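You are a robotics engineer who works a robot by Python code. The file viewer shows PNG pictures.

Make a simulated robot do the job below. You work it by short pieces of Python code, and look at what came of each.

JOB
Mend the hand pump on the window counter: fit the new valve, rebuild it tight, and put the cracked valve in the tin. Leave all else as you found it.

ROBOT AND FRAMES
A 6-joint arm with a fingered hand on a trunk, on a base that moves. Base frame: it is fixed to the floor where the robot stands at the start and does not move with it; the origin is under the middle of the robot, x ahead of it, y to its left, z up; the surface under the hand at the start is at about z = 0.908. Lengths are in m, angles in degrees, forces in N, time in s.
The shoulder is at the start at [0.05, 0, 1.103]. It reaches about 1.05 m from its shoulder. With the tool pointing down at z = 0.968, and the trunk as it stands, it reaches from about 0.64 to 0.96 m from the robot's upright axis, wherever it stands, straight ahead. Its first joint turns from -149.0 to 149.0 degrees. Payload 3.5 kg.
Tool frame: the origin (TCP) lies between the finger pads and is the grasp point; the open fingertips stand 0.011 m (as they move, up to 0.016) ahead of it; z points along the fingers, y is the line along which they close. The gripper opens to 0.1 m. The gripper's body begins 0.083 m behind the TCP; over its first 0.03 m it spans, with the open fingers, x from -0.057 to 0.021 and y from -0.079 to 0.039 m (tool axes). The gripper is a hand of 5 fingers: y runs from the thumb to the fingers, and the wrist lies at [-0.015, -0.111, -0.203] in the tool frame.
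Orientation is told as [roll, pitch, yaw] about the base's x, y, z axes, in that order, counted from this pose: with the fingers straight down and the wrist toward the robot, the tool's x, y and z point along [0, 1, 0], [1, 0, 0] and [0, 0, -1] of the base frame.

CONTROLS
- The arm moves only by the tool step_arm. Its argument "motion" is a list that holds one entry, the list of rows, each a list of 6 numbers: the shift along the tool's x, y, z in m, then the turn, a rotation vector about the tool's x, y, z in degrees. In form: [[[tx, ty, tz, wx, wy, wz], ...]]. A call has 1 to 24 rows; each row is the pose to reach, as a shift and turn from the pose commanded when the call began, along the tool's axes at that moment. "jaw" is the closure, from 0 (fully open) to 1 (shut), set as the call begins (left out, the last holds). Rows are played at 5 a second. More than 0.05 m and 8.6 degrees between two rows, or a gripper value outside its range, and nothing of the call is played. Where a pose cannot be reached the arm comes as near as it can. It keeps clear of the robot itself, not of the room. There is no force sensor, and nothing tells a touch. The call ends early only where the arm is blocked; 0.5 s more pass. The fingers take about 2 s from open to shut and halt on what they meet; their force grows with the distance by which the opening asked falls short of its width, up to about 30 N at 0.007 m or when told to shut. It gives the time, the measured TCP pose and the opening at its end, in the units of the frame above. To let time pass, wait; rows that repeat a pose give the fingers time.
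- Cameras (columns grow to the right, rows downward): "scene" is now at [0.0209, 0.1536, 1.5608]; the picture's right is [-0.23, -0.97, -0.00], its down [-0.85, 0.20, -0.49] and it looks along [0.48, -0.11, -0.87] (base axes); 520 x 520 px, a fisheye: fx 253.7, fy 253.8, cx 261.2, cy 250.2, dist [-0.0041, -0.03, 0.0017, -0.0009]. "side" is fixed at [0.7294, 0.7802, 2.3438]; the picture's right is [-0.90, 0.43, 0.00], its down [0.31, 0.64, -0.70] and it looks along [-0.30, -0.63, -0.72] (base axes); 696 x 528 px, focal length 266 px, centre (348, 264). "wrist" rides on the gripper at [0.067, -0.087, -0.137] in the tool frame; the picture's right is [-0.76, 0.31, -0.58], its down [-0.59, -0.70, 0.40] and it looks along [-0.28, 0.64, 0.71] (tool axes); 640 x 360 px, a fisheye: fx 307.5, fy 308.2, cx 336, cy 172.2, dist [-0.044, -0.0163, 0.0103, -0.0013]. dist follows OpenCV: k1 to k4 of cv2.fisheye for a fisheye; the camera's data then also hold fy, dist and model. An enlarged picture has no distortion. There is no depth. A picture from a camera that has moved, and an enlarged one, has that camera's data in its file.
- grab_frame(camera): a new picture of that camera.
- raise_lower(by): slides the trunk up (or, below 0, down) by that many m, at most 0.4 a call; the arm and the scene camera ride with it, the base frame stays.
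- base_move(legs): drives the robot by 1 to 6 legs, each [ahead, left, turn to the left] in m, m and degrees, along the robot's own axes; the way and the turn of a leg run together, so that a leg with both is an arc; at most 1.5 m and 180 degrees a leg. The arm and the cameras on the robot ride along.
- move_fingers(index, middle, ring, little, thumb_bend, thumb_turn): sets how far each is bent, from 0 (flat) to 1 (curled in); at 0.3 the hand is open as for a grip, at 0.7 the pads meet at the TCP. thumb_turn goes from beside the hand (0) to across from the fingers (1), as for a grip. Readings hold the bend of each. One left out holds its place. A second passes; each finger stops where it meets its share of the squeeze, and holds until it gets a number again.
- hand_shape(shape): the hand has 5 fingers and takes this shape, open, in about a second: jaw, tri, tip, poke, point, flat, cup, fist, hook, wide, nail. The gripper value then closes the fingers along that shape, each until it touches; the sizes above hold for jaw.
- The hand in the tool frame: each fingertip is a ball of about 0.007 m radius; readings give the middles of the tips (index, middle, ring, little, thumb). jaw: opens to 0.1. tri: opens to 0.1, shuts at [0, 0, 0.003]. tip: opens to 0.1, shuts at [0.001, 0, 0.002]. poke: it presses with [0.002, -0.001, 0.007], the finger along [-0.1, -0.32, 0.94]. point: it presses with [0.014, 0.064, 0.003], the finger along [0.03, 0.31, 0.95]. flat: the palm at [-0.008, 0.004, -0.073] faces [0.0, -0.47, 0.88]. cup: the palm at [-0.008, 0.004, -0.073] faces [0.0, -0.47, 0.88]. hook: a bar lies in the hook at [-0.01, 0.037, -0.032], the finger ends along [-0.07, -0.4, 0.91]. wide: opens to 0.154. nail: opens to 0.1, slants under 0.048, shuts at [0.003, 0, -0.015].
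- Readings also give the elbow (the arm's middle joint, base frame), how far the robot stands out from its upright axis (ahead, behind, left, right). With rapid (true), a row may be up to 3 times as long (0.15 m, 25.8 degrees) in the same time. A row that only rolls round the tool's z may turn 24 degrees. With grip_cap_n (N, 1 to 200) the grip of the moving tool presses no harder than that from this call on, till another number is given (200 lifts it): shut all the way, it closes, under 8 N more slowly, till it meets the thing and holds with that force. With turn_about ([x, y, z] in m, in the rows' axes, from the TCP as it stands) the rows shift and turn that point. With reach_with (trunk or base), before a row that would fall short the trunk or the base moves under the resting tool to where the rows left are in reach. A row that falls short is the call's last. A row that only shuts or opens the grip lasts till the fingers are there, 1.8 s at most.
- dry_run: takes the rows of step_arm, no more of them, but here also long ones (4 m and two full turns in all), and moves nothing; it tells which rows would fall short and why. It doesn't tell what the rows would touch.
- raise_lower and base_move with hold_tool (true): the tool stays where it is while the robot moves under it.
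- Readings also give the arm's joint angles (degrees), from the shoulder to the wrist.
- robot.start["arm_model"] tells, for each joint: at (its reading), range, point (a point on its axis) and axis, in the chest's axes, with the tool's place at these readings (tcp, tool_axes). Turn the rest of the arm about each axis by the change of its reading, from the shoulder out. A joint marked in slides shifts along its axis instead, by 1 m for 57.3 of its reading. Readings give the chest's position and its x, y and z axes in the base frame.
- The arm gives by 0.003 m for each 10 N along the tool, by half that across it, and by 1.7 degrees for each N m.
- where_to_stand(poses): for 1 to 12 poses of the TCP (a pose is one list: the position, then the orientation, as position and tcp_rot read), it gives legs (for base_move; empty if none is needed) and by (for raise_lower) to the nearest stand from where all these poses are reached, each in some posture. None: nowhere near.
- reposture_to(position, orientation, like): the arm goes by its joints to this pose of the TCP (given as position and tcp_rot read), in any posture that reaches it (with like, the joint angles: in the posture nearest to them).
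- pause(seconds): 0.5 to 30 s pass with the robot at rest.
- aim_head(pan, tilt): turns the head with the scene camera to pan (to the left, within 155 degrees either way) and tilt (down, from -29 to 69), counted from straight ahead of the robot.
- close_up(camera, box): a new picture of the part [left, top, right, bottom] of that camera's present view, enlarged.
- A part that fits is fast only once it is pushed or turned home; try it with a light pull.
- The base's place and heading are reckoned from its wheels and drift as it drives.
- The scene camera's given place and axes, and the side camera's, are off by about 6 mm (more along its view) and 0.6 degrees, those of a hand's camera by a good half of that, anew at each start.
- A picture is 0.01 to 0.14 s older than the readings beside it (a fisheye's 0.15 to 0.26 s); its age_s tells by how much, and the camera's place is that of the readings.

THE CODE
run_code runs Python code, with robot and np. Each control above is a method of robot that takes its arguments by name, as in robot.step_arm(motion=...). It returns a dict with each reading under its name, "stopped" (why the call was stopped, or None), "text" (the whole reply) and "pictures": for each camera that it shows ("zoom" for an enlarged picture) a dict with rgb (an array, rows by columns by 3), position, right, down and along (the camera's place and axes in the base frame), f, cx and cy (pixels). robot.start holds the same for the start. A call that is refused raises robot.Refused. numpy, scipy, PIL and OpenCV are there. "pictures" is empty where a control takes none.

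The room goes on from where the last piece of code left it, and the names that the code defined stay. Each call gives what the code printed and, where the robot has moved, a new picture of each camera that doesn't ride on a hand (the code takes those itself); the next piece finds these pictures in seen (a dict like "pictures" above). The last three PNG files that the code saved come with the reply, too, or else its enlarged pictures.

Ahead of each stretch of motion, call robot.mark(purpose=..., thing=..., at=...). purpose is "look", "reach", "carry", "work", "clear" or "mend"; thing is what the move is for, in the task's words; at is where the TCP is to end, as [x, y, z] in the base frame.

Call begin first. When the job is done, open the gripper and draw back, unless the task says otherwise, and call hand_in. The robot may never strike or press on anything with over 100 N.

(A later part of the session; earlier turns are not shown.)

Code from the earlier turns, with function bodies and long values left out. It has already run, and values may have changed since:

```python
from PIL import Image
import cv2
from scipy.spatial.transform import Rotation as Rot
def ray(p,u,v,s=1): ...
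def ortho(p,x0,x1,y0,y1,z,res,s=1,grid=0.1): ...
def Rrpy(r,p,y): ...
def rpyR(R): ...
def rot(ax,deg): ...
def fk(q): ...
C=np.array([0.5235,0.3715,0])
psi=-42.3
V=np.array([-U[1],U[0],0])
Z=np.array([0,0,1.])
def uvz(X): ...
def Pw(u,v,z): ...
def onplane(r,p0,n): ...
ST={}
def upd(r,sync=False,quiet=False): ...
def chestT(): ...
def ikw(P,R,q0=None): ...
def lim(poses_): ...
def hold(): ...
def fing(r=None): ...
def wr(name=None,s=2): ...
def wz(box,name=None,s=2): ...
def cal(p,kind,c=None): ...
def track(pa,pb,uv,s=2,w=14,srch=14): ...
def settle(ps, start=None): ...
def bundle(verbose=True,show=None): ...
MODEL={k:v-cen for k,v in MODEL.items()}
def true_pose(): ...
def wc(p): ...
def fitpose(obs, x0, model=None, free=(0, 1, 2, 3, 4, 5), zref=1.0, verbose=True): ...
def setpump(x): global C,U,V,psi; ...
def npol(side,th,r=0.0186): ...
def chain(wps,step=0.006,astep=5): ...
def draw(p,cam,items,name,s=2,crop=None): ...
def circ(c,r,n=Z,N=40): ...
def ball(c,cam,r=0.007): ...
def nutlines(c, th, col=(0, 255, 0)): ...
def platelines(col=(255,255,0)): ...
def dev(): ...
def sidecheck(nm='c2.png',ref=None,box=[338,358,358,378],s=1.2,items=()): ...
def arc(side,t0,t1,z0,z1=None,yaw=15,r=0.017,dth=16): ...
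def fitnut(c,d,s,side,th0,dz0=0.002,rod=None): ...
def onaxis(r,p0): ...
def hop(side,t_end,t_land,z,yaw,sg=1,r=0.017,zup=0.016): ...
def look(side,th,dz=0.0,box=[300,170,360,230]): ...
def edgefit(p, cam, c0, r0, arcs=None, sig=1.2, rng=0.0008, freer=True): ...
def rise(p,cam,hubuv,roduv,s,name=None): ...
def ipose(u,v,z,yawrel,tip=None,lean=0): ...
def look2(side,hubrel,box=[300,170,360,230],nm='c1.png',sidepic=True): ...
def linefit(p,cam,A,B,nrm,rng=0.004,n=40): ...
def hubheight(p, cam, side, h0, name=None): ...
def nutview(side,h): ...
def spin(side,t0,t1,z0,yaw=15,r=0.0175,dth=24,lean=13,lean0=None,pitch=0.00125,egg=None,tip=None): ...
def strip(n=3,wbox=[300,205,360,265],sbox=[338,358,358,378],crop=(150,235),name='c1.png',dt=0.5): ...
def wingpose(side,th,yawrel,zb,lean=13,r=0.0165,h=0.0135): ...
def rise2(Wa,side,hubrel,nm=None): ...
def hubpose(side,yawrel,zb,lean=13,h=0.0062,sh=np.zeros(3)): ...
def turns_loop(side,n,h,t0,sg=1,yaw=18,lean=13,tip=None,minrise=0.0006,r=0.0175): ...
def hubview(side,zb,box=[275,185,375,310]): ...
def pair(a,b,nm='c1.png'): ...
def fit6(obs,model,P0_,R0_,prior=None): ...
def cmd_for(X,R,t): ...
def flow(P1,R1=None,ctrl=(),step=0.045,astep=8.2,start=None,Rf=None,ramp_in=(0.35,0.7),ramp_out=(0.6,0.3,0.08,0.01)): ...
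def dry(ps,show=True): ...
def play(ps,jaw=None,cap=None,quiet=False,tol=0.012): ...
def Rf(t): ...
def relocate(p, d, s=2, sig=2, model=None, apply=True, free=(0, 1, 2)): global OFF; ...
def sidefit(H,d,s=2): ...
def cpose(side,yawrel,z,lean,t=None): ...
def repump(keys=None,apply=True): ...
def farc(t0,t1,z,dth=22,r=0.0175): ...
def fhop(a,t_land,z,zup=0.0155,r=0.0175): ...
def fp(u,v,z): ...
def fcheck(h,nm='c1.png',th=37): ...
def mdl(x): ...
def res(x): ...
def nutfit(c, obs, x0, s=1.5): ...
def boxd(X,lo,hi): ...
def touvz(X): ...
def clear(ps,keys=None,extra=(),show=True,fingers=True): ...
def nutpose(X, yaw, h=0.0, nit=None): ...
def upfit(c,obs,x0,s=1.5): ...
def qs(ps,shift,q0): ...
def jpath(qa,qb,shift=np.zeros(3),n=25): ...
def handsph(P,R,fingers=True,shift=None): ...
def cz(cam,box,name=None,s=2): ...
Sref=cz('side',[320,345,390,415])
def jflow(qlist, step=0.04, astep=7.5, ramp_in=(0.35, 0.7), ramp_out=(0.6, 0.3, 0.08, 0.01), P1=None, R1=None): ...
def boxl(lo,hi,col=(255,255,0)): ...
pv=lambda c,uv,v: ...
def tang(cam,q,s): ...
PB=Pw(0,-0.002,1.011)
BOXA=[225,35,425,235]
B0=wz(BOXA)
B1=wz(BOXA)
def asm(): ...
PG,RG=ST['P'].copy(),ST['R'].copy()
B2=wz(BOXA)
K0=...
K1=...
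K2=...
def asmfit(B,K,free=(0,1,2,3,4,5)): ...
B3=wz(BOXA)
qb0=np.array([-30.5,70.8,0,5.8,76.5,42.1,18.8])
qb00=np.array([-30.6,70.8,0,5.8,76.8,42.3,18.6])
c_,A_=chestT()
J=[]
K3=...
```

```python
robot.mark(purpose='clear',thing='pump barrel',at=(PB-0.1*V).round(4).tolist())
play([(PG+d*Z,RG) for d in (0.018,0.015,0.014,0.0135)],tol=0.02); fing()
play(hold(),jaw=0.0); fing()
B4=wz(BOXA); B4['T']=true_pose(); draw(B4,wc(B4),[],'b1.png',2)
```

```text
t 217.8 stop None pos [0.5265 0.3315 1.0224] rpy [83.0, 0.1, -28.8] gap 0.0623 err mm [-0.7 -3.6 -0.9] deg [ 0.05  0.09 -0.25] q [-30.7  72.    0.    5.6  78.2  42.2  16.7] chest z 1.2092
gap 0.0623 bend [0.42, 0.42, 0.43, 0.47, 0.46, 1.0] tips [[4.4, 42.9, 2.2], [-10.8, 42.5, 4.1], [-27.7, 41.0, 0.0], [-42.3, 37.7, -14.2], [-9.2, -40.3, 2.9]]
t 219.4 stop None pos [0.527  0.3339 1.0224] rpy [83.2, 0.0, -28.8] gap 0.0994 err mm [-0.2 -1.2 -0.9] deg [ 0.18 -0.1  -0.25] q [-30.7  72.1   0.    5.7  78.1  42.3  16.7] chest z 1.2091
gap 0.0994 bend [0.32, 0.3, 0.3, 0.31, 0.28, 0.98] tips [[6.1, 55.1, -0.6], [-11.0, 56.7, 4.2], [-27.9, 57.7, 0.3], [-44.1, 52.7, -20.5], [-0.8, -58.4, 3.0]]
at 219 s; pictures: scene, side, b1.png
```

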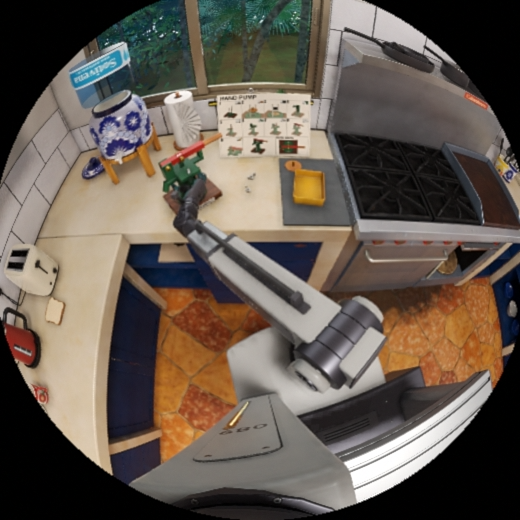

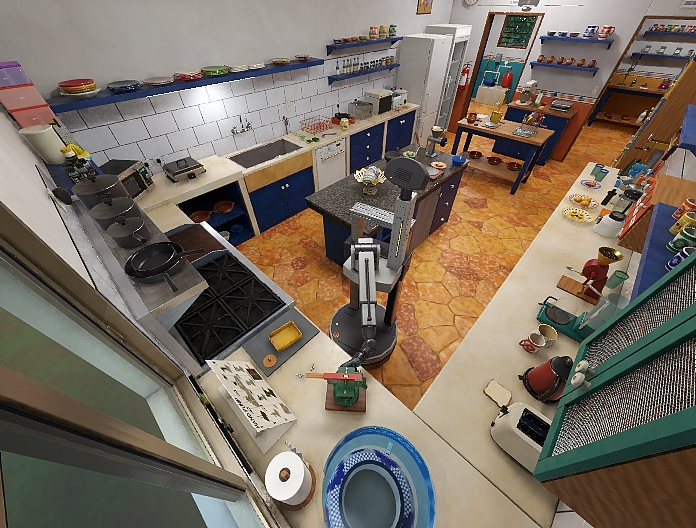

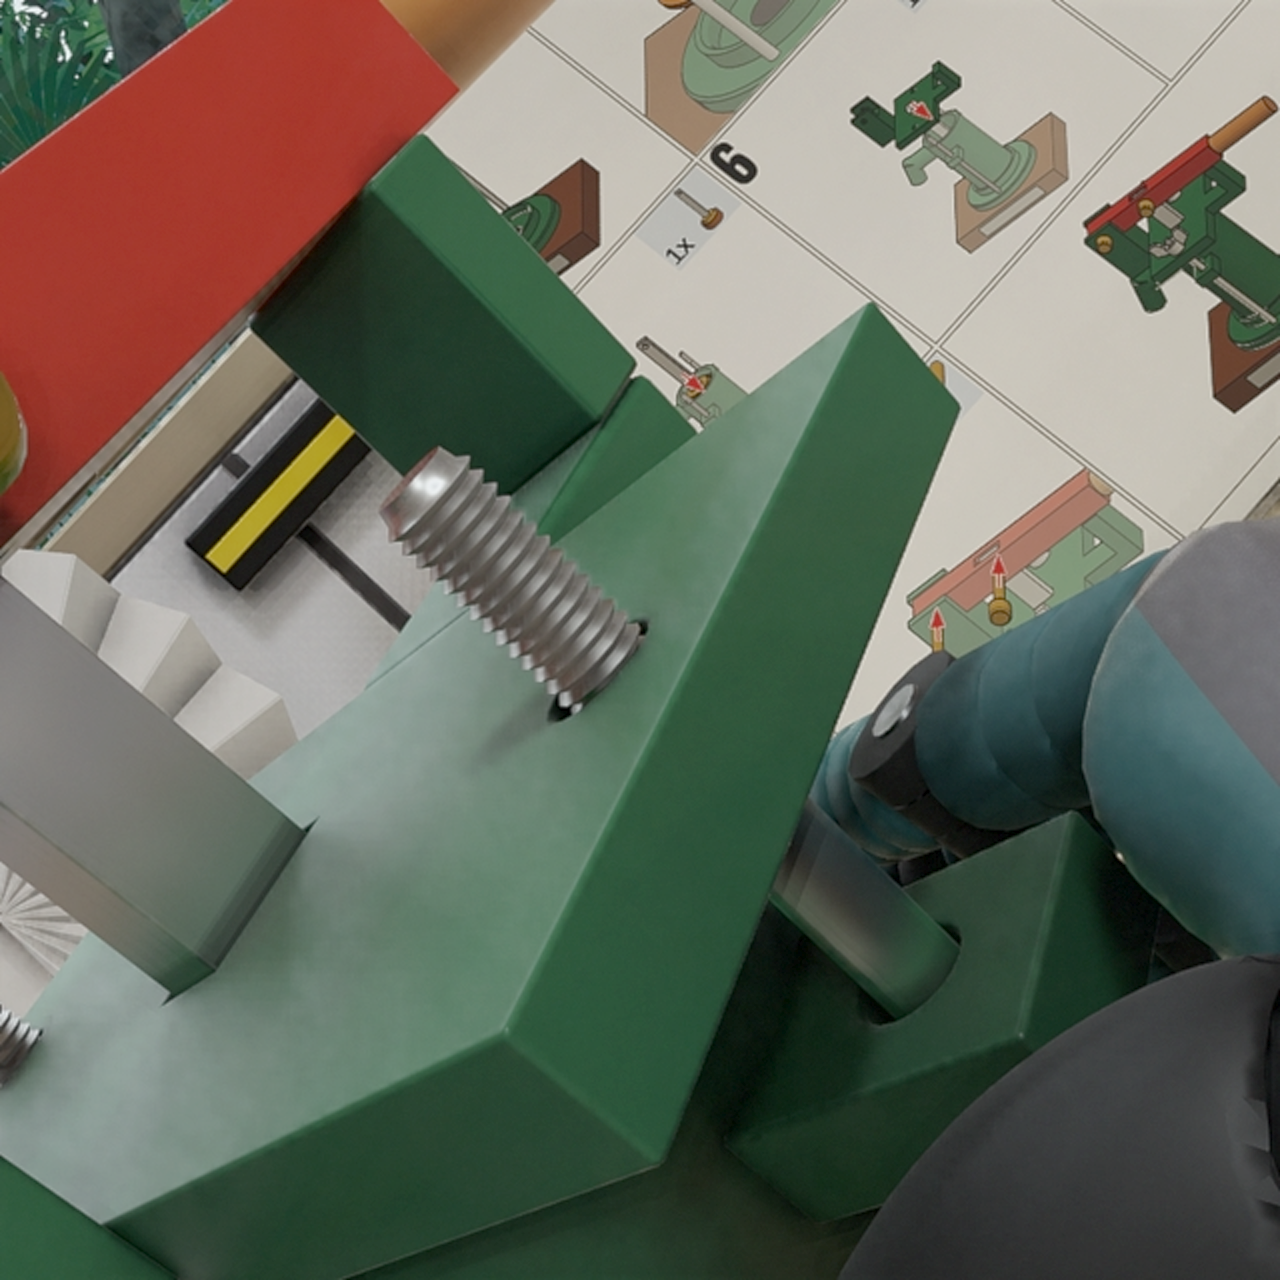

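```python
Hs=cz('side',[230,290,480,470]); cs=cal(Hs,'side')
im=ortho(cs,0.0,1.0,-0.35,0.85,0.904,0.001); 
c_,A_=chestT(); SH=c_+A_@[0.05,0,0]
for rad in (0.48,0.65,0.81,0.9): cv2.circle(im,(int((0.85-SH[1])*1000),int((1.0-SH[0])*1000)),int(rad*1000),(255,0,255),1)
Image.fromarray(im).save('map.png')
p=cz('scene',[215,90,315,165],'card.png',2.4)
p=wz([290,10,410,130],'card2.png',2)
```

```text
at 219 s; pictures: map.png, card.png, card2.png
```

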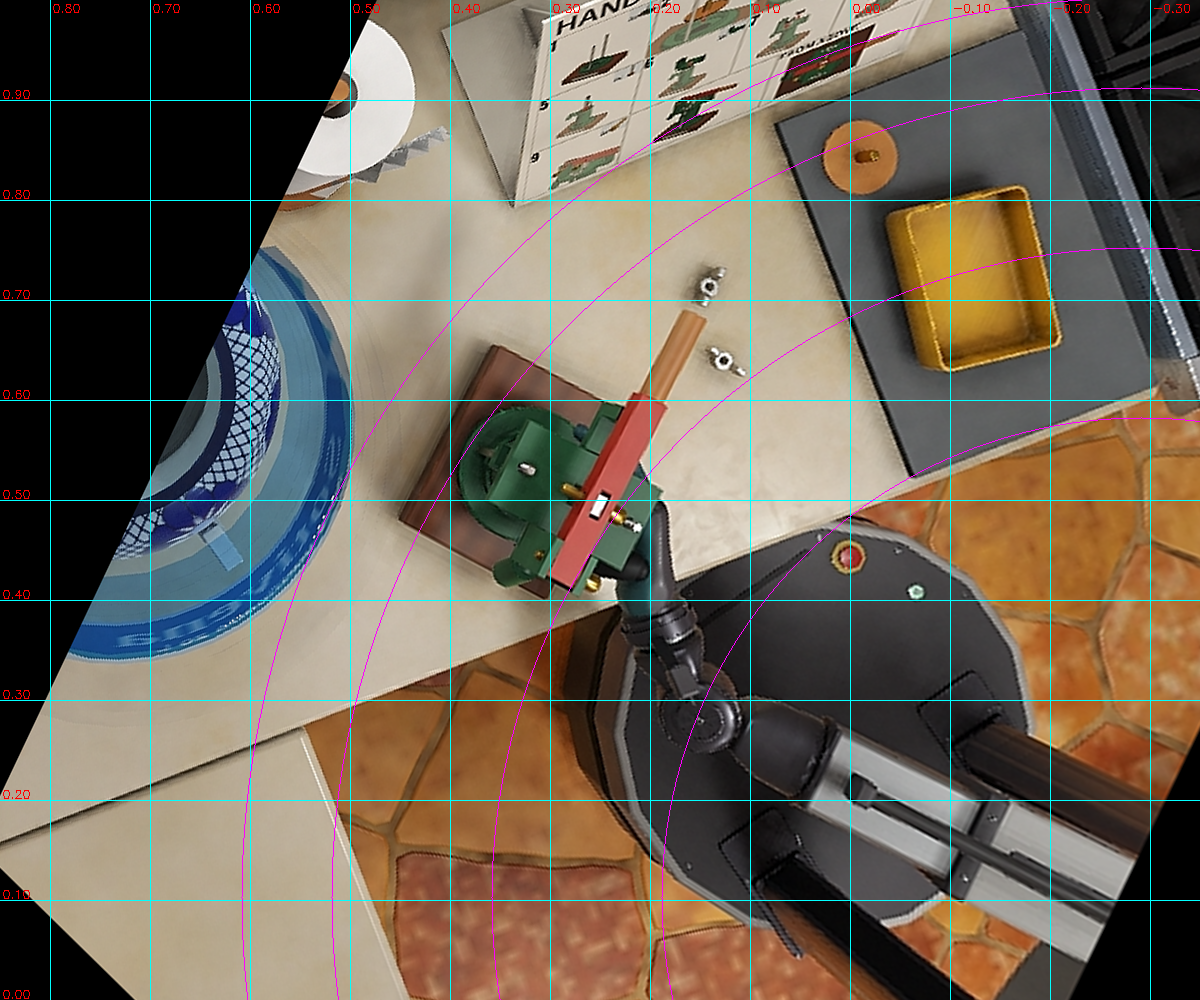

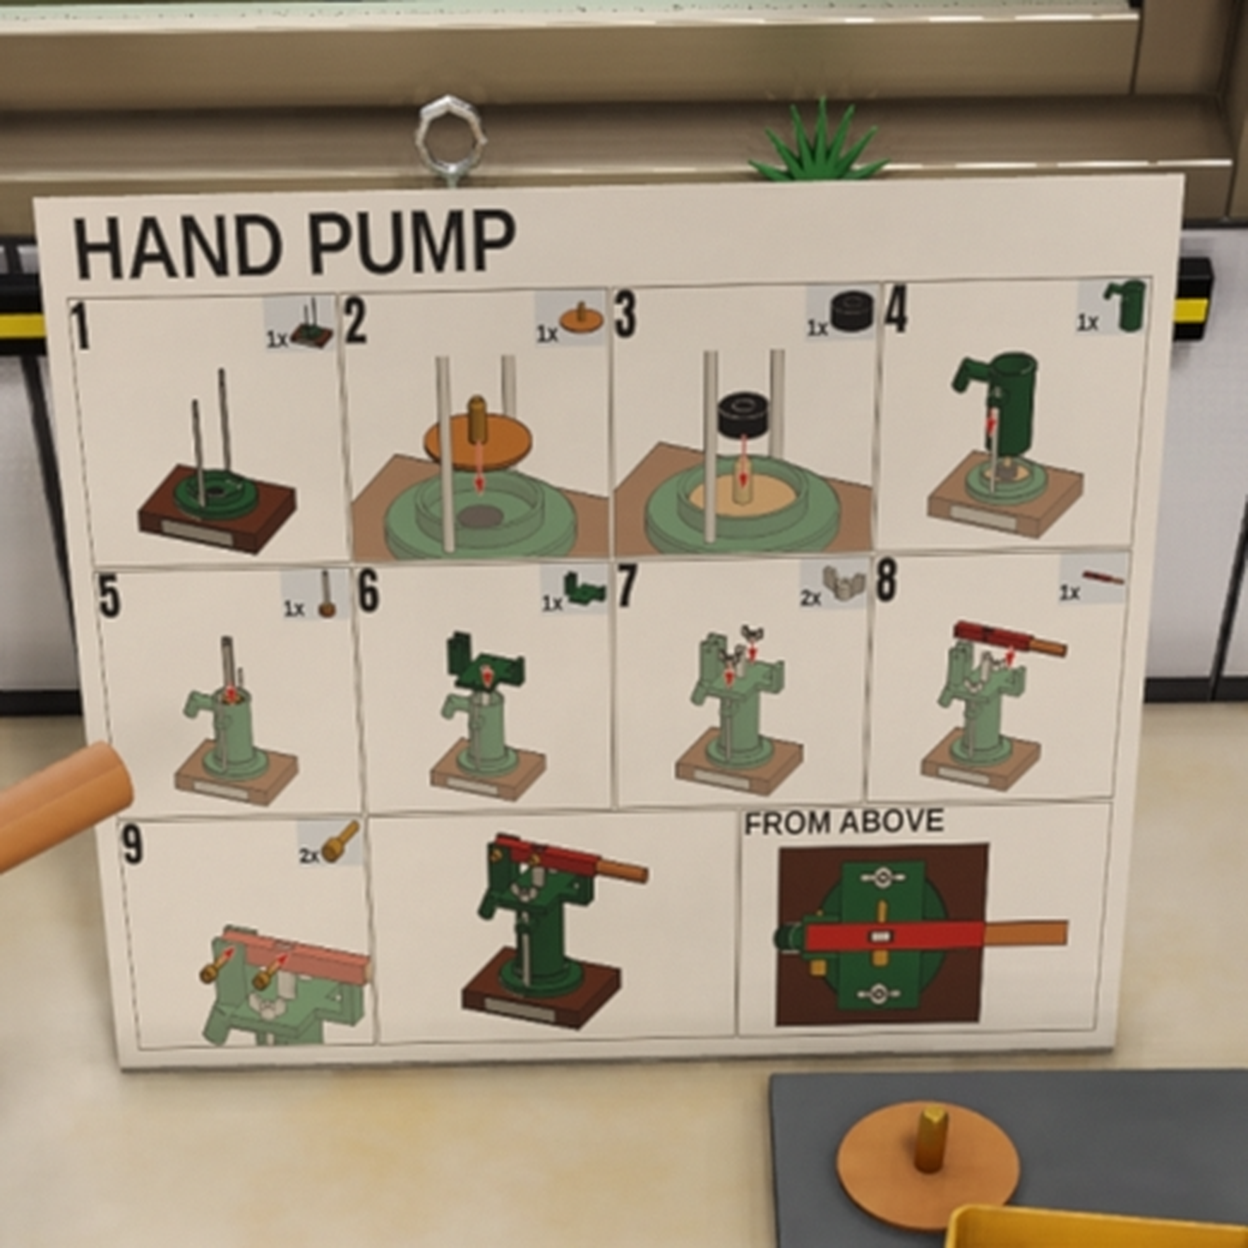

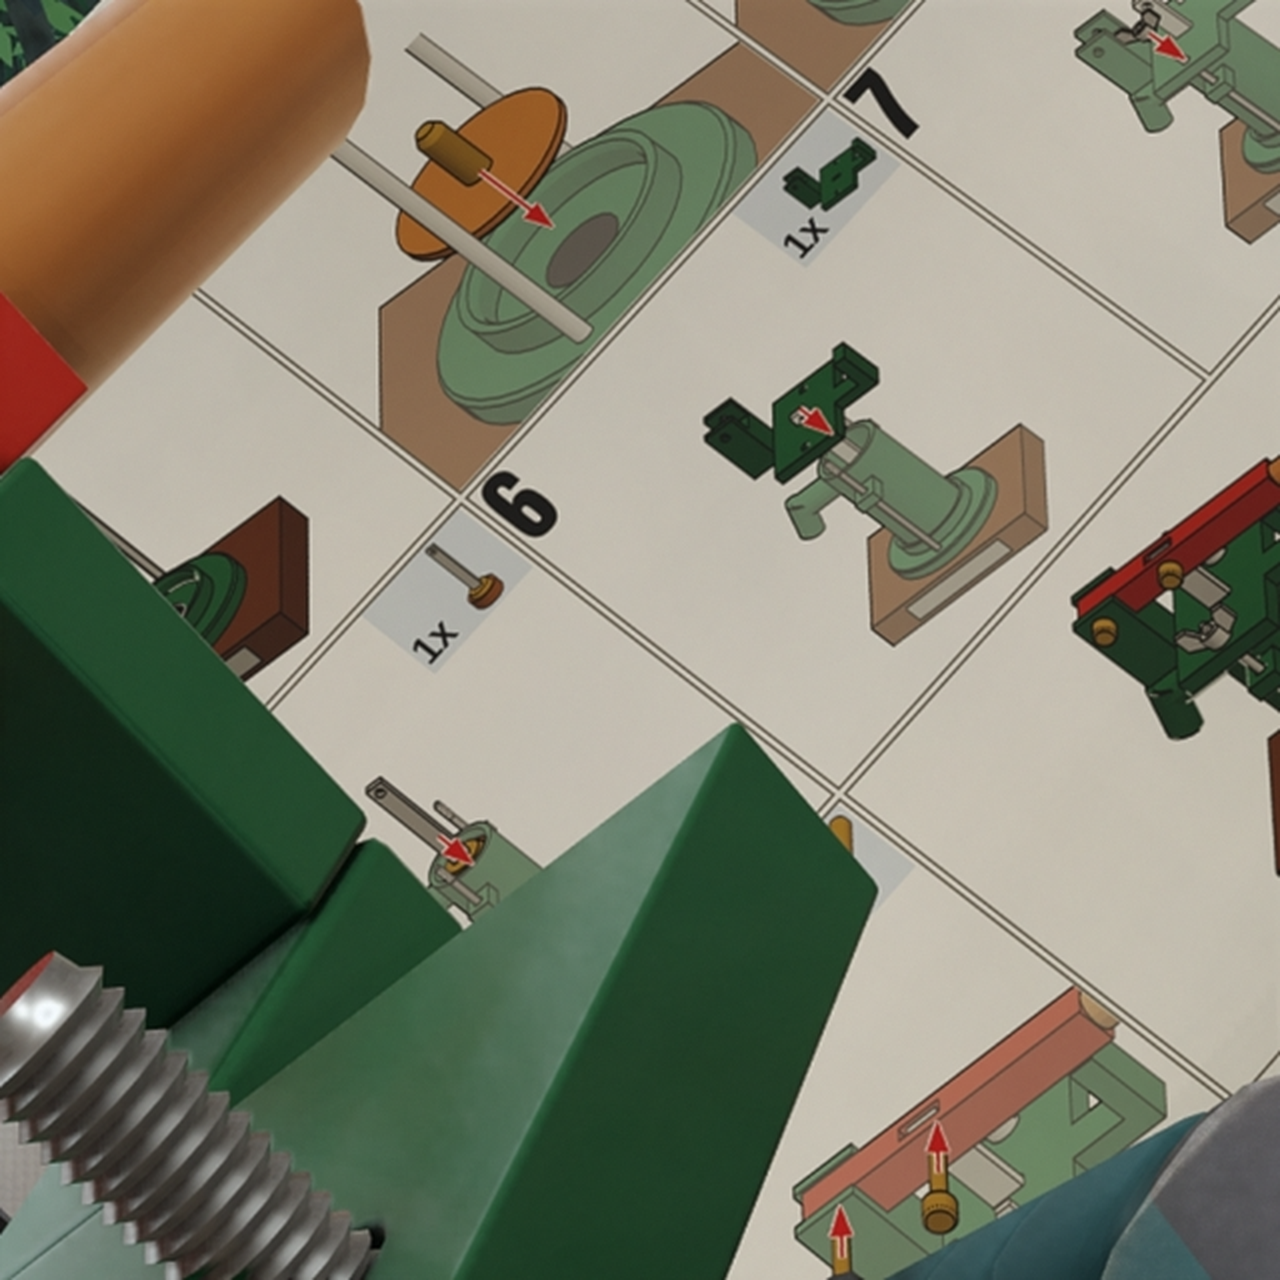

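```python
PINT=np.array([0.0046,-0.001,0.0028])
def pinpose(X,yawrel=0,lean=25,t=None):
    R=Rrpy(0,0,psi+yawrel)@rot([0,1,0],lean); return cmd_for(X,R,PINT if t is None else t)
XP1=Pw(-0.06,-0.0287,1.126); XP2=Pw(0,-0.0205,1.126)
Ppre,Rpre=pinpose(XP2+0.06*Z-0.028*V)
qpin=ikw(Ppre,Rpre,np.array([-20,97,0,8,-20,-55,90.])); print('pin pre',qpin.round(1), 'grasp',ikw(*pinpose(XP2),qpin).round(1),ikw(*pinpose(XP1),qpin).round(1))
q0=ST['q'].copy(); qback=ikw(ST['P']-0.105*V,ST['R']); print(q0,qback.round(1))
for qhi in ([-24,96,0,0.8,70,40,20],[-26,100,0,0.8,60,40,25],[-20,92,0,0.8,70,40,20],[-16,85,0,0.8,70,40,25]):
    qhi=np.array(qhi,float); qb=qback.copy(); qb[3]=0.0
    ps=jflow([q0,qb,qb,qb,qhi],ramp_out=(0.6,0.3)); print(qhi,len(ps),ps[-1][0].round(3),lim(ps)[0]); clear(ps[2:],fingers=0.058)
    clear(jpath(qhi,qpin),fingers=0.058)
```

```text
pin pre [-30.2 104.3   0.    8.1 -38.7 -83.6  99.2] grasp [-30.   98.4   0.    9.  -39.2 -78.9 102.8] [-35.5  98.5   0.    8.9 -40.7 -82.4 107. ]
[-30.7  72.1   0.    5.7  78.1  42.3  16.7] [-31.6  68.4   0.   -0.   74.9  43.7  21.4]
[-24.   96.    0.    0.8  70.   40.   20. ] 13 [0.548 0.229 1.348] []
{'lever': (56, 4, 14), 'fork': (34, 3, 20), 'pin': (51, 3, 20), 'plate': (14, 2, 20), 'rodn': (41, 2, 20), 'barrel': (40, 0, 20), 'board': (53, 0, 17), 'spout': (57, 0, 20)}
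{'lever': (9, 20, 14), 'fork': (18, 18, 14), 'pin': (13, 20, 14), 'rodn': (53, 21, 14)}
[-26.  100.    0.    0.8  60.   40.   25. ] 15 [0.51  0.236 1.415] []
{'lever': (54, 4, 14), 'fork': (34, 3, 20), 'pin': (60, 3, 20), 'plate': (17, 2, 20), 'rodn': (49, 2, 20), 'barrel': (38, 0, 11), 'board': (52, 0, 17), 'spout': (55, 0, 20)}
{'lever': (20, 20, 14), 'fork': (32, 19, 14), 'pin': (23, 21, 14)}
[-20.   92.    0.    0.8  70.   40.   20. ] 12 [0.588 0.203 1.301] []
{'lever': (59, 3, 20), 'fork': (43, 2, 20), 'pin': (45, 3, 20), 'plate': (13, 2, 20), 'rodn': (29, 3, 20), 'barrel': (41, 0, 20), 'board': (54, 0, 17), 'spout': (59, 0, 20)}
{'lever': (1, 20, 14), 'fork': (11, 17, 14), 'pin': (5, 20, 14), 'plate': (58, 20, 14), 'rodn': (47, 21, 14), 'rodf': (58, 19, 11)}
[-16.   85.    0.    0.8  70.   40.   25. ] 11 [0.625 0.171 1.219] []
{'fork': (53, 2, 20), 'pin': (51, 3, 20), 'plate': (14, 2, 20), 'rodn': (22, 3, 20), 'barrel': (40, 0, 20), 'board': (53, 0, 17), 'spout': (58, 0, 20)}
{'lever': (-8, 16, 17), 'fork': (4, 15, 14), 'pin': (-8, 18, 17), 'plate': (38, 18, 14), 'rodn': (35, 19, 17), 'rodf': (37, 17, 14), 'barrel': (48, 18, 14), 'spout': (60, 18, 14)}
at 219 s; pictures: none, as the robot has not moved
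```

```python
best=[]
for j1a in (-28,-22,-16):
  for j2a in (72,80,88,94):
    for j5a,j6a,j7a in ((70,40,25),(60,25,40)):
      qa=np.array([j1a,j2a,0,0.6,j5a,j6a,j7a],float); Pa=jpath(qa,qa,n=1)[0][0]
      for dz,dv in ((0.06,-0.06),(0.06,-0.12),(0.10,-0.03),(0.10,-0.08),(0.14,-0.03),(0.03,-0.12)):
        Pe,Re=pinpose(XP2+dz*Z+dv*V); qe=ikw(Pe,Re,qpin)
        if qe[3]<0.3: continue
        ps=jpath(qa,qe,n=14); o=clear(ps,fingers=0.058,show=False); m=min(v[0] for v in o.values())
        L=np.linalg.norm(Pa-(ST['P']-0.1*V))+sum(np.linalg.norm(a[0]-b[0]) for a,b in zip(ps,ps[1:]))+np.hypot(dz,dv)
        best.append((round(L,3),round(m,3),qa.tolist(),dz,dv))
for b in sorted([b for b in best if b[1]>0.028])[:8]: print(b)
```

```text
(np.float64(0.744), np.float64(0.037), [-22.0, 88.0, 0.0, 0.6, 60.0, 25.0, 40.0], 0.14, -0.03)
(np.float64(0.749), np.float64(0.037), [-28.0, 88.0, 0.0, 0.6, 60.0, 25.0, 40.0], 0.14, -0.03)
(np.float64(0.769), np.float64(0.039), [-16.0, 88.0, 0.0, 0.6, 60.0, 25.0, 40.0], 0.14, -0.03)
(np.float64(0.8), np.float64(0.031), [-22.0, 94.0, 0.0, 0.6, 60.0, 25.0, 40.0], 0.1, -0.03)
(np.float64(0.806), np.float64(0.031), [-28.0, 94.0, 0.0, 0.6, 60.0, 25.0, 40.0], 0.1, -0.03)
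(np.float64(0.82), np.float64(0.031), [-16.0, 94.0, 0.0, 0.6, 60.0, 25.0, 40.0], 0.1, -0.03)
(np.float64(0.824), np.float64(0.052), [-28.0, 88.0, 0.0, 0.6, 70.0, 40.0, 25.0], 0.14, -0.03)
(np.float64(0.831), np.float64(0.062), [-22.0, 94.0, 0.0, 0.6, 60.0, 25.0, 40.0], 0.14, -0.03)
at 219 s; pictures: none, as the robot has not moved
```

```python
qa=np.array([-25,90,0,0.6,60,25,40.]); qb=qback.copy(); qb[3]=-0.6
ps=jflow([ST['q'],qb,qb,qb,qb+[2,4,0,0.8,0,0,0],qa],ramp_out=(0.6,0.3),step=0.038); print(len(ps),lim(ps)); o=clear(ps[1:],fingers=0.058); ok=dry(ps)
print([ (uvz(p[0])*1000).round().tolist() for p in ps[:6]])
```

```text
12 ([3], array([-31.2,  69.7,   0. ,  -0.2,  60. ,  25. ,  16.7]), array([-25. ,  90. ,   0. ,   5. ,  78. ,  43.1,  40. ]))
{'lever': (34, 6, 14), 'fork': (31, 5, 20), 'pin': (56, 6, 14), 'plate': (21, 4, 14), 'rodn': (42, 0, 12), 'barrel': (15, 0, 11), 'board': (46, 0, 17), 'spout': (17, 0, 20)}
would fall short: row 4, 5, 6 (row 4: joint 3 at its end (1 is at the shoulder); short by 0.009 m and 0.0 degrees; another posture of the arm reaches the last pose; with reach_with the robot looks for a place from which the rows are in reach)
[[-1.0, -16.0, 1023.0], [-1.0, -42.0, 1023.0], [-1.0, -78.0, 1025.0], [2.0, -108.0, 1037.0], [6.0, -97.0, 1071.0], [8.0, -84.0, 1105.0]]
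at 219 s; pictures: scene, side
```

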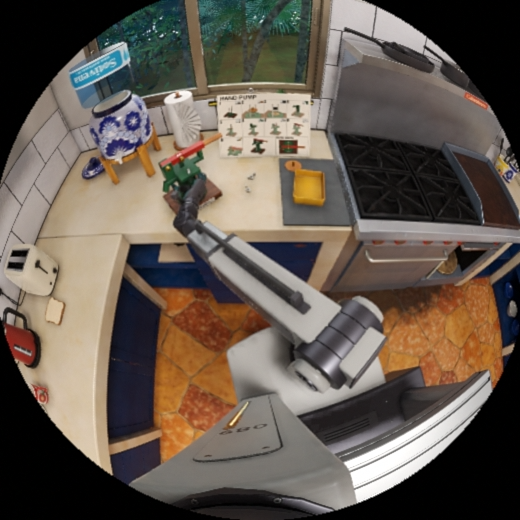

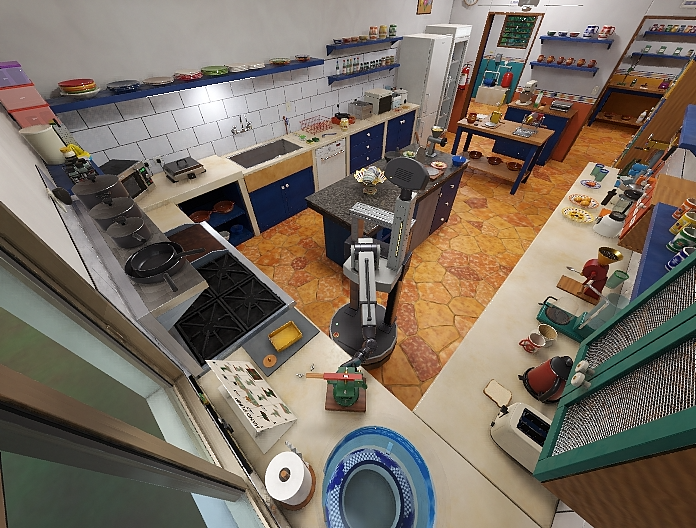

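```python
qa=np.array([-25,90,0,0.8,60,25,40.]); qb=qback.copy(); qb[3]=0.55
qc=np.array([-30,76,0,0.6,72,50,18.])
ps=jflow([ST['q'],qb,qb,qb,qc,qa],ramp_out=(0.6,0.3),step=0.038); print(len(ps),lim(ps)); o=clear(ps[1:],fingers=0.058); ok=dry(ps)
print([ (uvz(p[0])*1000).round().tolist() for p in ps[:8]])
if ok and min(v[0] for v in o.values())>0.009:
    play(ps)
    r=upd(robot.move_fingers(index=0.58,middle=0.92,ring=0.95,little=0.96,thumb_bend=0.58,thumb_turn=0.955)); fing()
    Pe,Re=pinpose(XP2+0.14*Z-0.03*V); qe=ikw(Pe,Re,qpin); clear(jpath(ST['q'],qe))
    robot.mark(purpose='reach',thing='piston pin',at=XP2.round(4).tolist())
    r=robot.reposture_to(position=Pe.round(4).tolist(),orientation=np.round(rpyR(Re),2).tolist(),like=qe.round(1).tolist())
    upd(r,sync=True); print(qe.round(1),(ST['P']-Pe).round(4)); fing()
    Wf=wr('wrist.png')
```

```text
12 ([], array([-31.3,  69.6,   0. ,   0.6,  60. ,  25. ,  16.8]), array([-25. ,  90. ,   0. ,   5. ,  78. ,  43.9,  40. ]))
{'lever': (37, 6, 14), 'fork': (25, 5, 20), 'pin': (51, 5, 20), 'plate': (9, 3, 20), 'rodn': (40, 4, 20), 'barrel': (14, 0, 11), 'board': (44, 0, 17), 'spout': (15, 0, 20)}
every row is in reach
[[-1.0, -16.0, 1022.0], [-1.0, -40.0, 1021.0], [-1.0, -74.0, 1021.0], [4.0, -91.0, 1045.0], [8.0, -85.0, 1079.0], [11.0, -78.0, 1112.0], [12.0, -71.0, 1146.0], [12.0, -64.0, 1180.0]]
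at 219 s; pictures: scene, side
```

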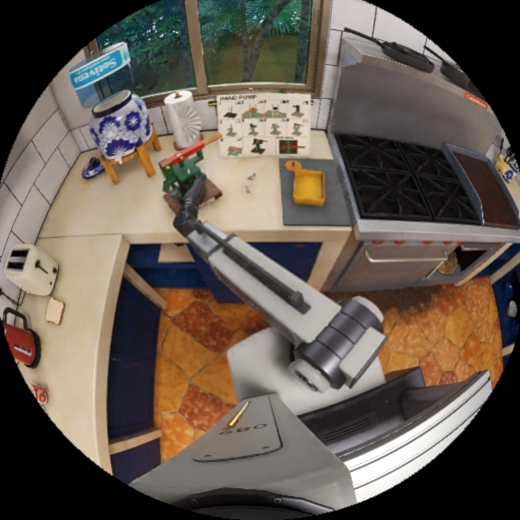

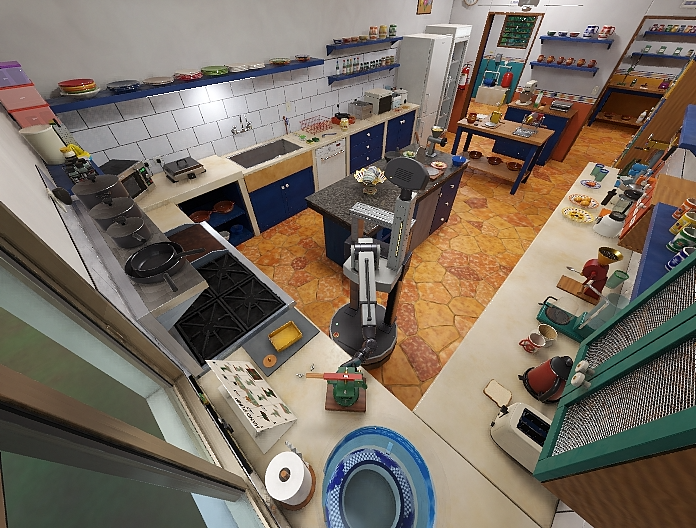

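```python
qc=np.array([-33.5,76,0,0.6,72,50,18.]); qa=np.array([-27,90,0,0.8,60,25,40.])
ps=jflow([ST['q'],qb,qb,qb,qc,qa],ramp_out=(0.6,0.3),step=0.038); print(len(ps),lim(ps)); o=clear(ps[1:],fingers=0.058); ok=dry(ps)
print([ (uvz(p[0])*1000).round().tolist() for p in ps[:8]])
if ok and min(v[0] for v in o.values())>0.011:
    play(ps)
    r=upd(robot.move_fingers(index=0.58,middle=0.92,ring=0.95,little=0.96,thumb_bend=0.58,thumb_turn=0.955)); fing()
    Pe,Re=pinpose(XP2+0.14*Z-0.03*V); qe=ikw(Pe,Re,qpin); clear(jpath(ST['q'],qe))
    robot.mark(purpose='reach',thing='piston pin',at=XP2.round(4).tolist())
    r=robot.reposture_to(position=Pe.round(4).tolist(),orientation=np.round(rpyR(Re),2).tolist(),like=qe.round(1).tolist())
    upd(r,sync=True); print(qe.round(1),(ST['P']-Pe).round(4)); fing()
    Wf=wr('wrist.png')
```

```text
12 ([], array([-31.7,  69.6,   0. ,   0.6,  60. ,  25. ,  16.8]), array([-27. ,  90. ,   0. ,   5. ,  78. ,  43.9,  40. ]))
{'lever': (33, 6, 14), 'fork': (25, 5, 20), 'pin': (39, 6, 14), 'plate': (4, 4, 14), 'rodn': (38, 4, 11), 'barrel': (14, 0, 11), 'board': (44, 0, 17), 'spout': (15, 0, 20)}
every row is in reach
[[-1.0, -16.0, 1022.0], [-1.0, -40.0, 1021.0], [-2.0, -74.0, 1021.0], [-4.0, -90.0, 1046.0], [-7.0, -83.0, 1079.0], [-10.0, -75.0, 1113.0], [-13.0, -68.0, 1146.0], [-16.0, -61.0, 1180.0]]
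at 219 s; pictures: scene, side
```

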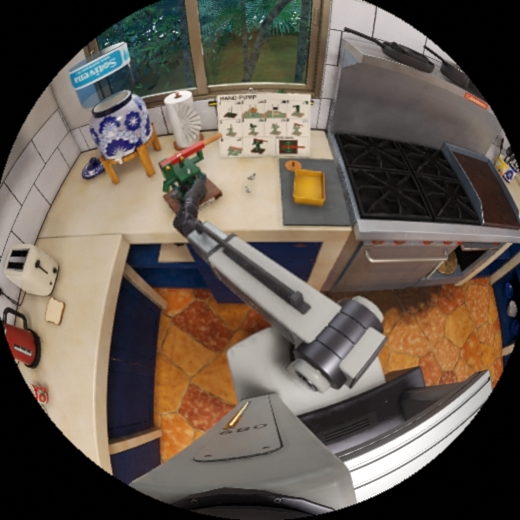

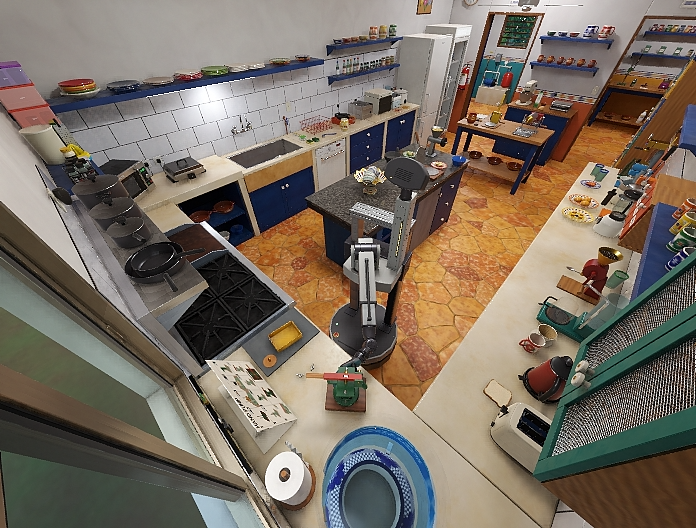

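```python
best=[]
for j1c in (-31,-33,-35,-37):
  for j6c in (50,60,70):
    for j5c in (72,90):
      qc=np.array([j1c,76,0,0.6,j5c,j6c,18.-(j5c-72)*0.7]); qa=np.array([-26,90,0,0.8,60,25,40.])
      ps=jflow([ST['q'],qb,qb,qb,qc,qc,qa],ramp_out=(0.6,0.3),step=0.02,astep=4); o=clear(ps[1:],fingers=0.058,show=False)
      best.append((round(o['plate'][0],4),round(min(v[0] for v in o.values()),4),len(ps),qc.tolist()))
best.sort(reverse=True); print(best[:6])
qc=np.array(best[0][3])
ps=jflow([ST['q'],qb,qb,qb,qc,qc,qa],ramp_out=(0.6,0.3),step=0.038); print(len(ps),lim(ps)); o=clear(ps[1:],fingers=0.058); ok=dry(ps)
print([ (uvz(p[0])*1000).round().tolist() for p in ps])
```

```text
[(np.float64(0.0246), np.float64(-0.0008), 23, [-31.0, 76.0, 0.0, 0.6, 90.0, 70.0, 5.4]), (np.float64(0.0236), np.float64(-0.0005), 22, [-33.0, 76.0, 0.0, 0.6, 90.0, 70.0, 5.4]), (np.float64(0.0226), np.float64(-0.0), 21, [-35.0, 76.0, 0.0, 0.6, 90.0, 70.0, 5.4]), (np.float64(0.0221), np.float64(-0.0005), 21, [-37.0, 76.0, 0.0, 0.6, 72.0, 70.0, 18.0]), (np.float64(0.0219), np.float64(-0.0005), 21, [-37.0, 76.0, 0.0, 0.6, 90.0, 70.0, 5.4]), (np.float64(0.0214), np.float64(-0.0008), 20, [-37.0, 76.0, 0.0, 0.6, 72.0, 60.0, 18.0])]
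13 ([], array([-31.4,  69.6,   0. ,   0.6,  60. ,  25. ,  13.5]), array([-26. ,  90. ,   0. ,   5. ,  82.6,  57.9,  40. ]))
{'fork': (40, 0, 20), 'pin': (54, 5, 20), 'plate': (24, 3, 20), 'rodn': (33, 4, 20), 'barrel': (15, 0, 11), 'board': (44, 0, 17), 'spout': (18, 0, 20)}
every row is in reach
[[-1.0, -17.0, 1022.0], [-1.0, -42.0, 1021.0], [1.0, -79.0, 1022.0], [20.0, -104.0, 1040.0], [44.0, -116.0, 1065.0], [58.0, -118.0, 1099.0], [59.0, -108.0, 1134.0], [51.0, -94.0, 1168.0], [39.0, -79.0, 1199.0], [24.0, -67.0, 1229.0], [6.0, -56.0, 1256.0], [-5.0, -51.0, 1271.0], [-11.0, -49.0, 1279.0]]
at 219 s; pictures: scene, side
```

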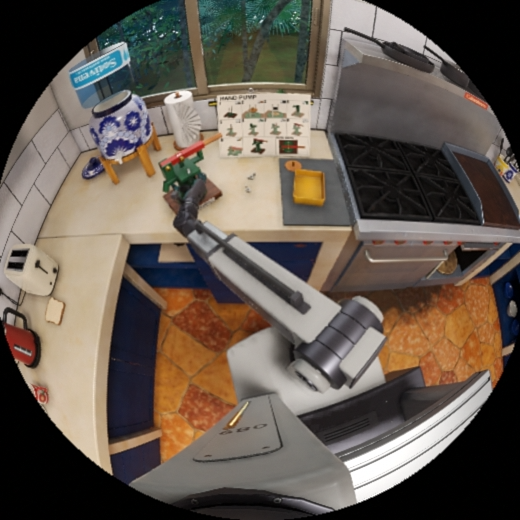

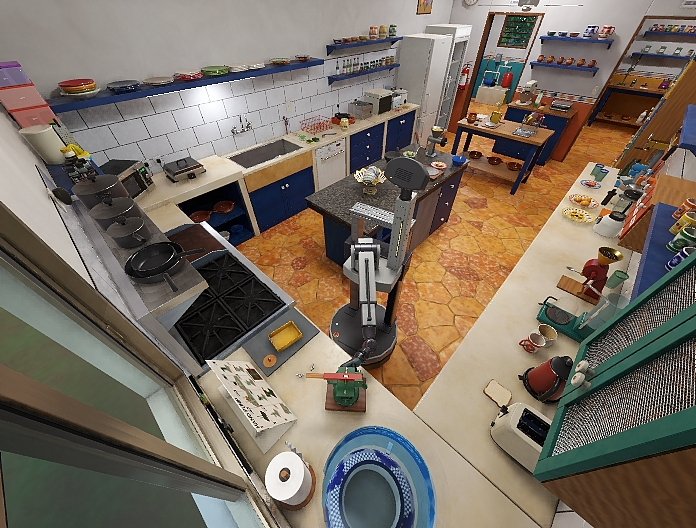

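```python
play(ps)
r=upd(robot.move_fingers(index=0.58,middle=0.92,ring=0.95,little=0.96,thumb_bend=0.58,thumb_turn=0.955)); fing()
Pe,Re=pinpose(XP2+0.14*Z-0.03*V); qe=ikw(Pe,Re,qpin); o=clear(jpath(ST['q'],qe))
assert min(v[0] for v in o.values())>0.025
robot.mark(purpose='reach',thing='piston pin',at=XP2.round(4).tolist())
r=robot.reposture_to(position=Pe.round(4).tolist(),orientation=np.round(rpyR(Re),2).tolist(),like=qe.round(1).tolist())
upd(r,sync=True); print(qe.round(1),(ST['P']-Pe).round(4)); fing()
Wf=wr('wrist.png')
```

```text
t 222.9 stop None pos [0.4971 0.2966 1.2791] rpy [107.5, 2.3, -12.9] gap 0.099 err mm [ 0.3 -3.3  0.4] deg [ 0.39 -0.03 -0.33] q [-26.   89.9   0.    0.7  59.8  25.3  40.4] chest z 1.2091
t 224.2 stop None pos [0.4971 0.2966 1.2791] rpy [107.5, 2.3, -12.9] gap 0.0336 err mm [ 0.3 -3.3  0.4] deg [ 0.39 -0.03 -0.33] q [-26.   89.9   0.    0.7  59.8  25.3  40.4] chest z 1.2091
gap 0.0336 bend [0.57, 0.76, 0.73, 0.73, 0.58, 0.97] tips [[6.2, 23.5, 4.2], [-10.6, 0.6, -6.5], [-27.1, 2.4, -2.6], [-40.4, 5.0, -13.3], [5.7, -24.4, 3.7]]
{}
t 227.0 stop None pos [0.5025 0.2871 1.266 ] rpy [25.1, -0.1, -28.8] gap 0.0334 err mm [0. 0. 0.] deg [0. 0. 0.] q [-30.1 111.2   0.    9.4 -38.4 -89.   95. ] chest z 1.2091
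[-30.2 111.2   0.    9.4 -38.4 -89.   94.9] [ 0.0002 -0.0002  0.0006]
gap 0.0334 bend [0.57, 0.92, 0.95, 0.95, 0.57, 0.97] tips [[6.2, 23.5, 4.2], [-9.6, -18.2, -30.9], [-23.6, -22.3, -41.0], [-33.6, -19.8, -46.0], [6.1, -25.4, 3.0]]
at 227 s; pictures: scene, side, wrist.png
```

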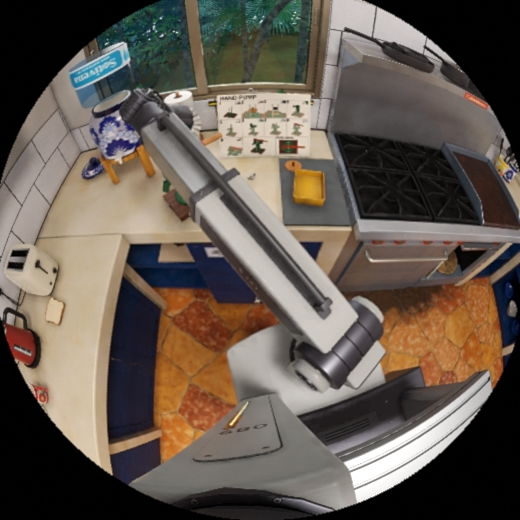

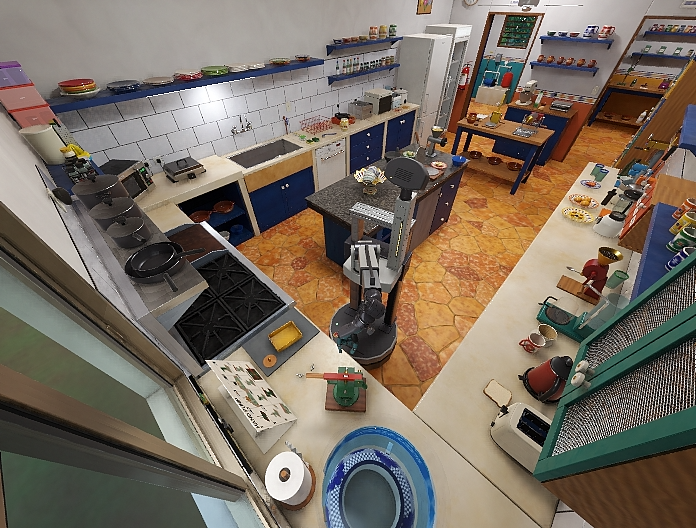

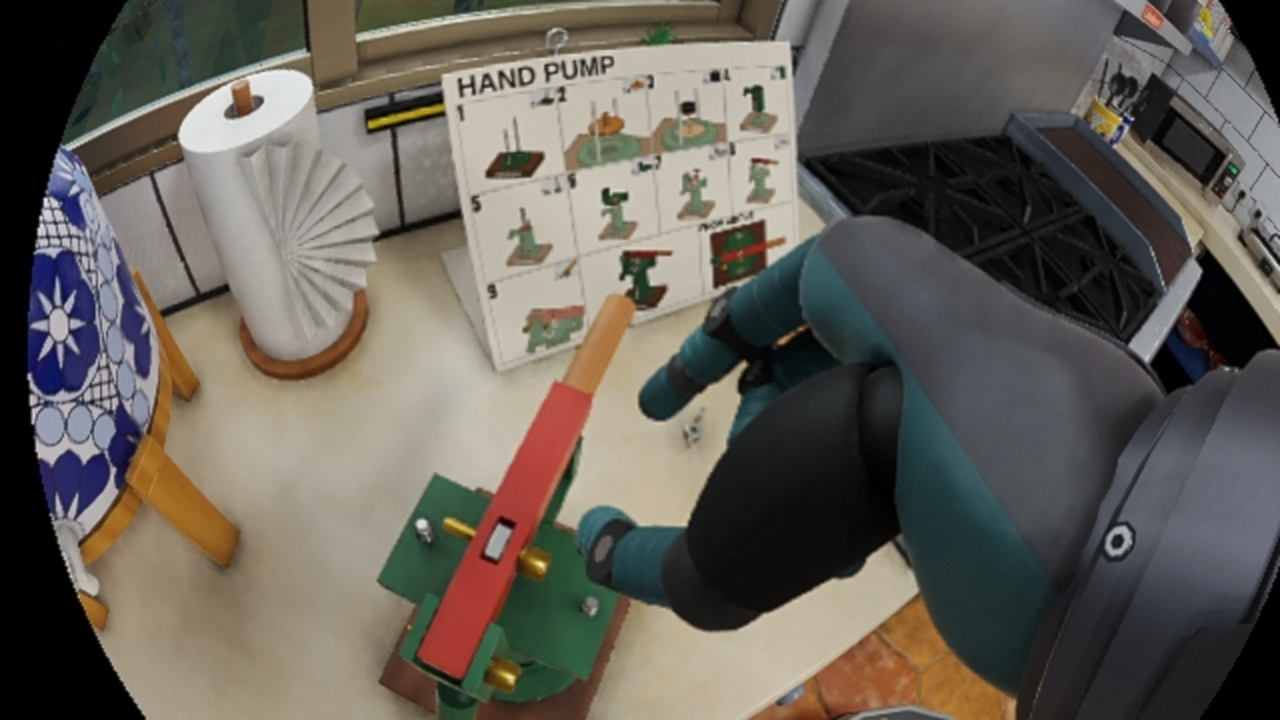

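```python
OFF=np.array([0.001,0.002,0.0005])
Pp,Rp=pinpose(XP2+0.022*Z-0.008*V)
ps=flow(Pp,Rp,step=0.03); clear(ps); play(ps); fing()
BOXP=[215,150,375,350]
P1=wz(BOXP); P1['T']=true_pose(); c1=wc(P1)
def pinl(u,v0,col=(0,255,0),z=1.126,L=0.015,r=0.0065):
    return [(circ(Pw(u,v0,z),r,V),col),(circ(Pw(u,v0-L,z),r,V),col)]
GAM=0.85
draw(P1,c1,pinl(0,-0.0117)+pinl(-0.06,-0.02)+platelines()+[([Pw(*MODEL[k])],(255,0,255)) for k in('slot_hn','slot_pf','rodn','rodf','lev_pn','lev_pf')],'p1.png',2)
```

```text
{'lever': (7, 7, 14), 'fork': (25, 7, 13), 'pin': (3, 7, 14), 'plate': (56, 7, 14), 'rodn': (42, 7, 14)}
t 228.8 stop None pos [0.5148 0.3061 1.1485] rpy [25.1, -0.1, -28.2] gap 0.0334 err mm [1.4 0.5 0.4] deg [ 0.04 -0.14  0.35] q [-29.9 100.6   0.    8.7 -38.9 -80.2 101.1] chest z 1.2091
gap 0.0334 bend [0.57, 0.92, 0.95, 0.96, 0.57, 0.97] tips [[6.2, 23.5, 4.2], [-9.6, -18.2, -30.9], [-23.6, -22.3, -41.0], [-33.6, -19.8, -46.0], [6.1, -25.4, 3.0]]
at 229 s; pictures: scene, side, p1.png
```

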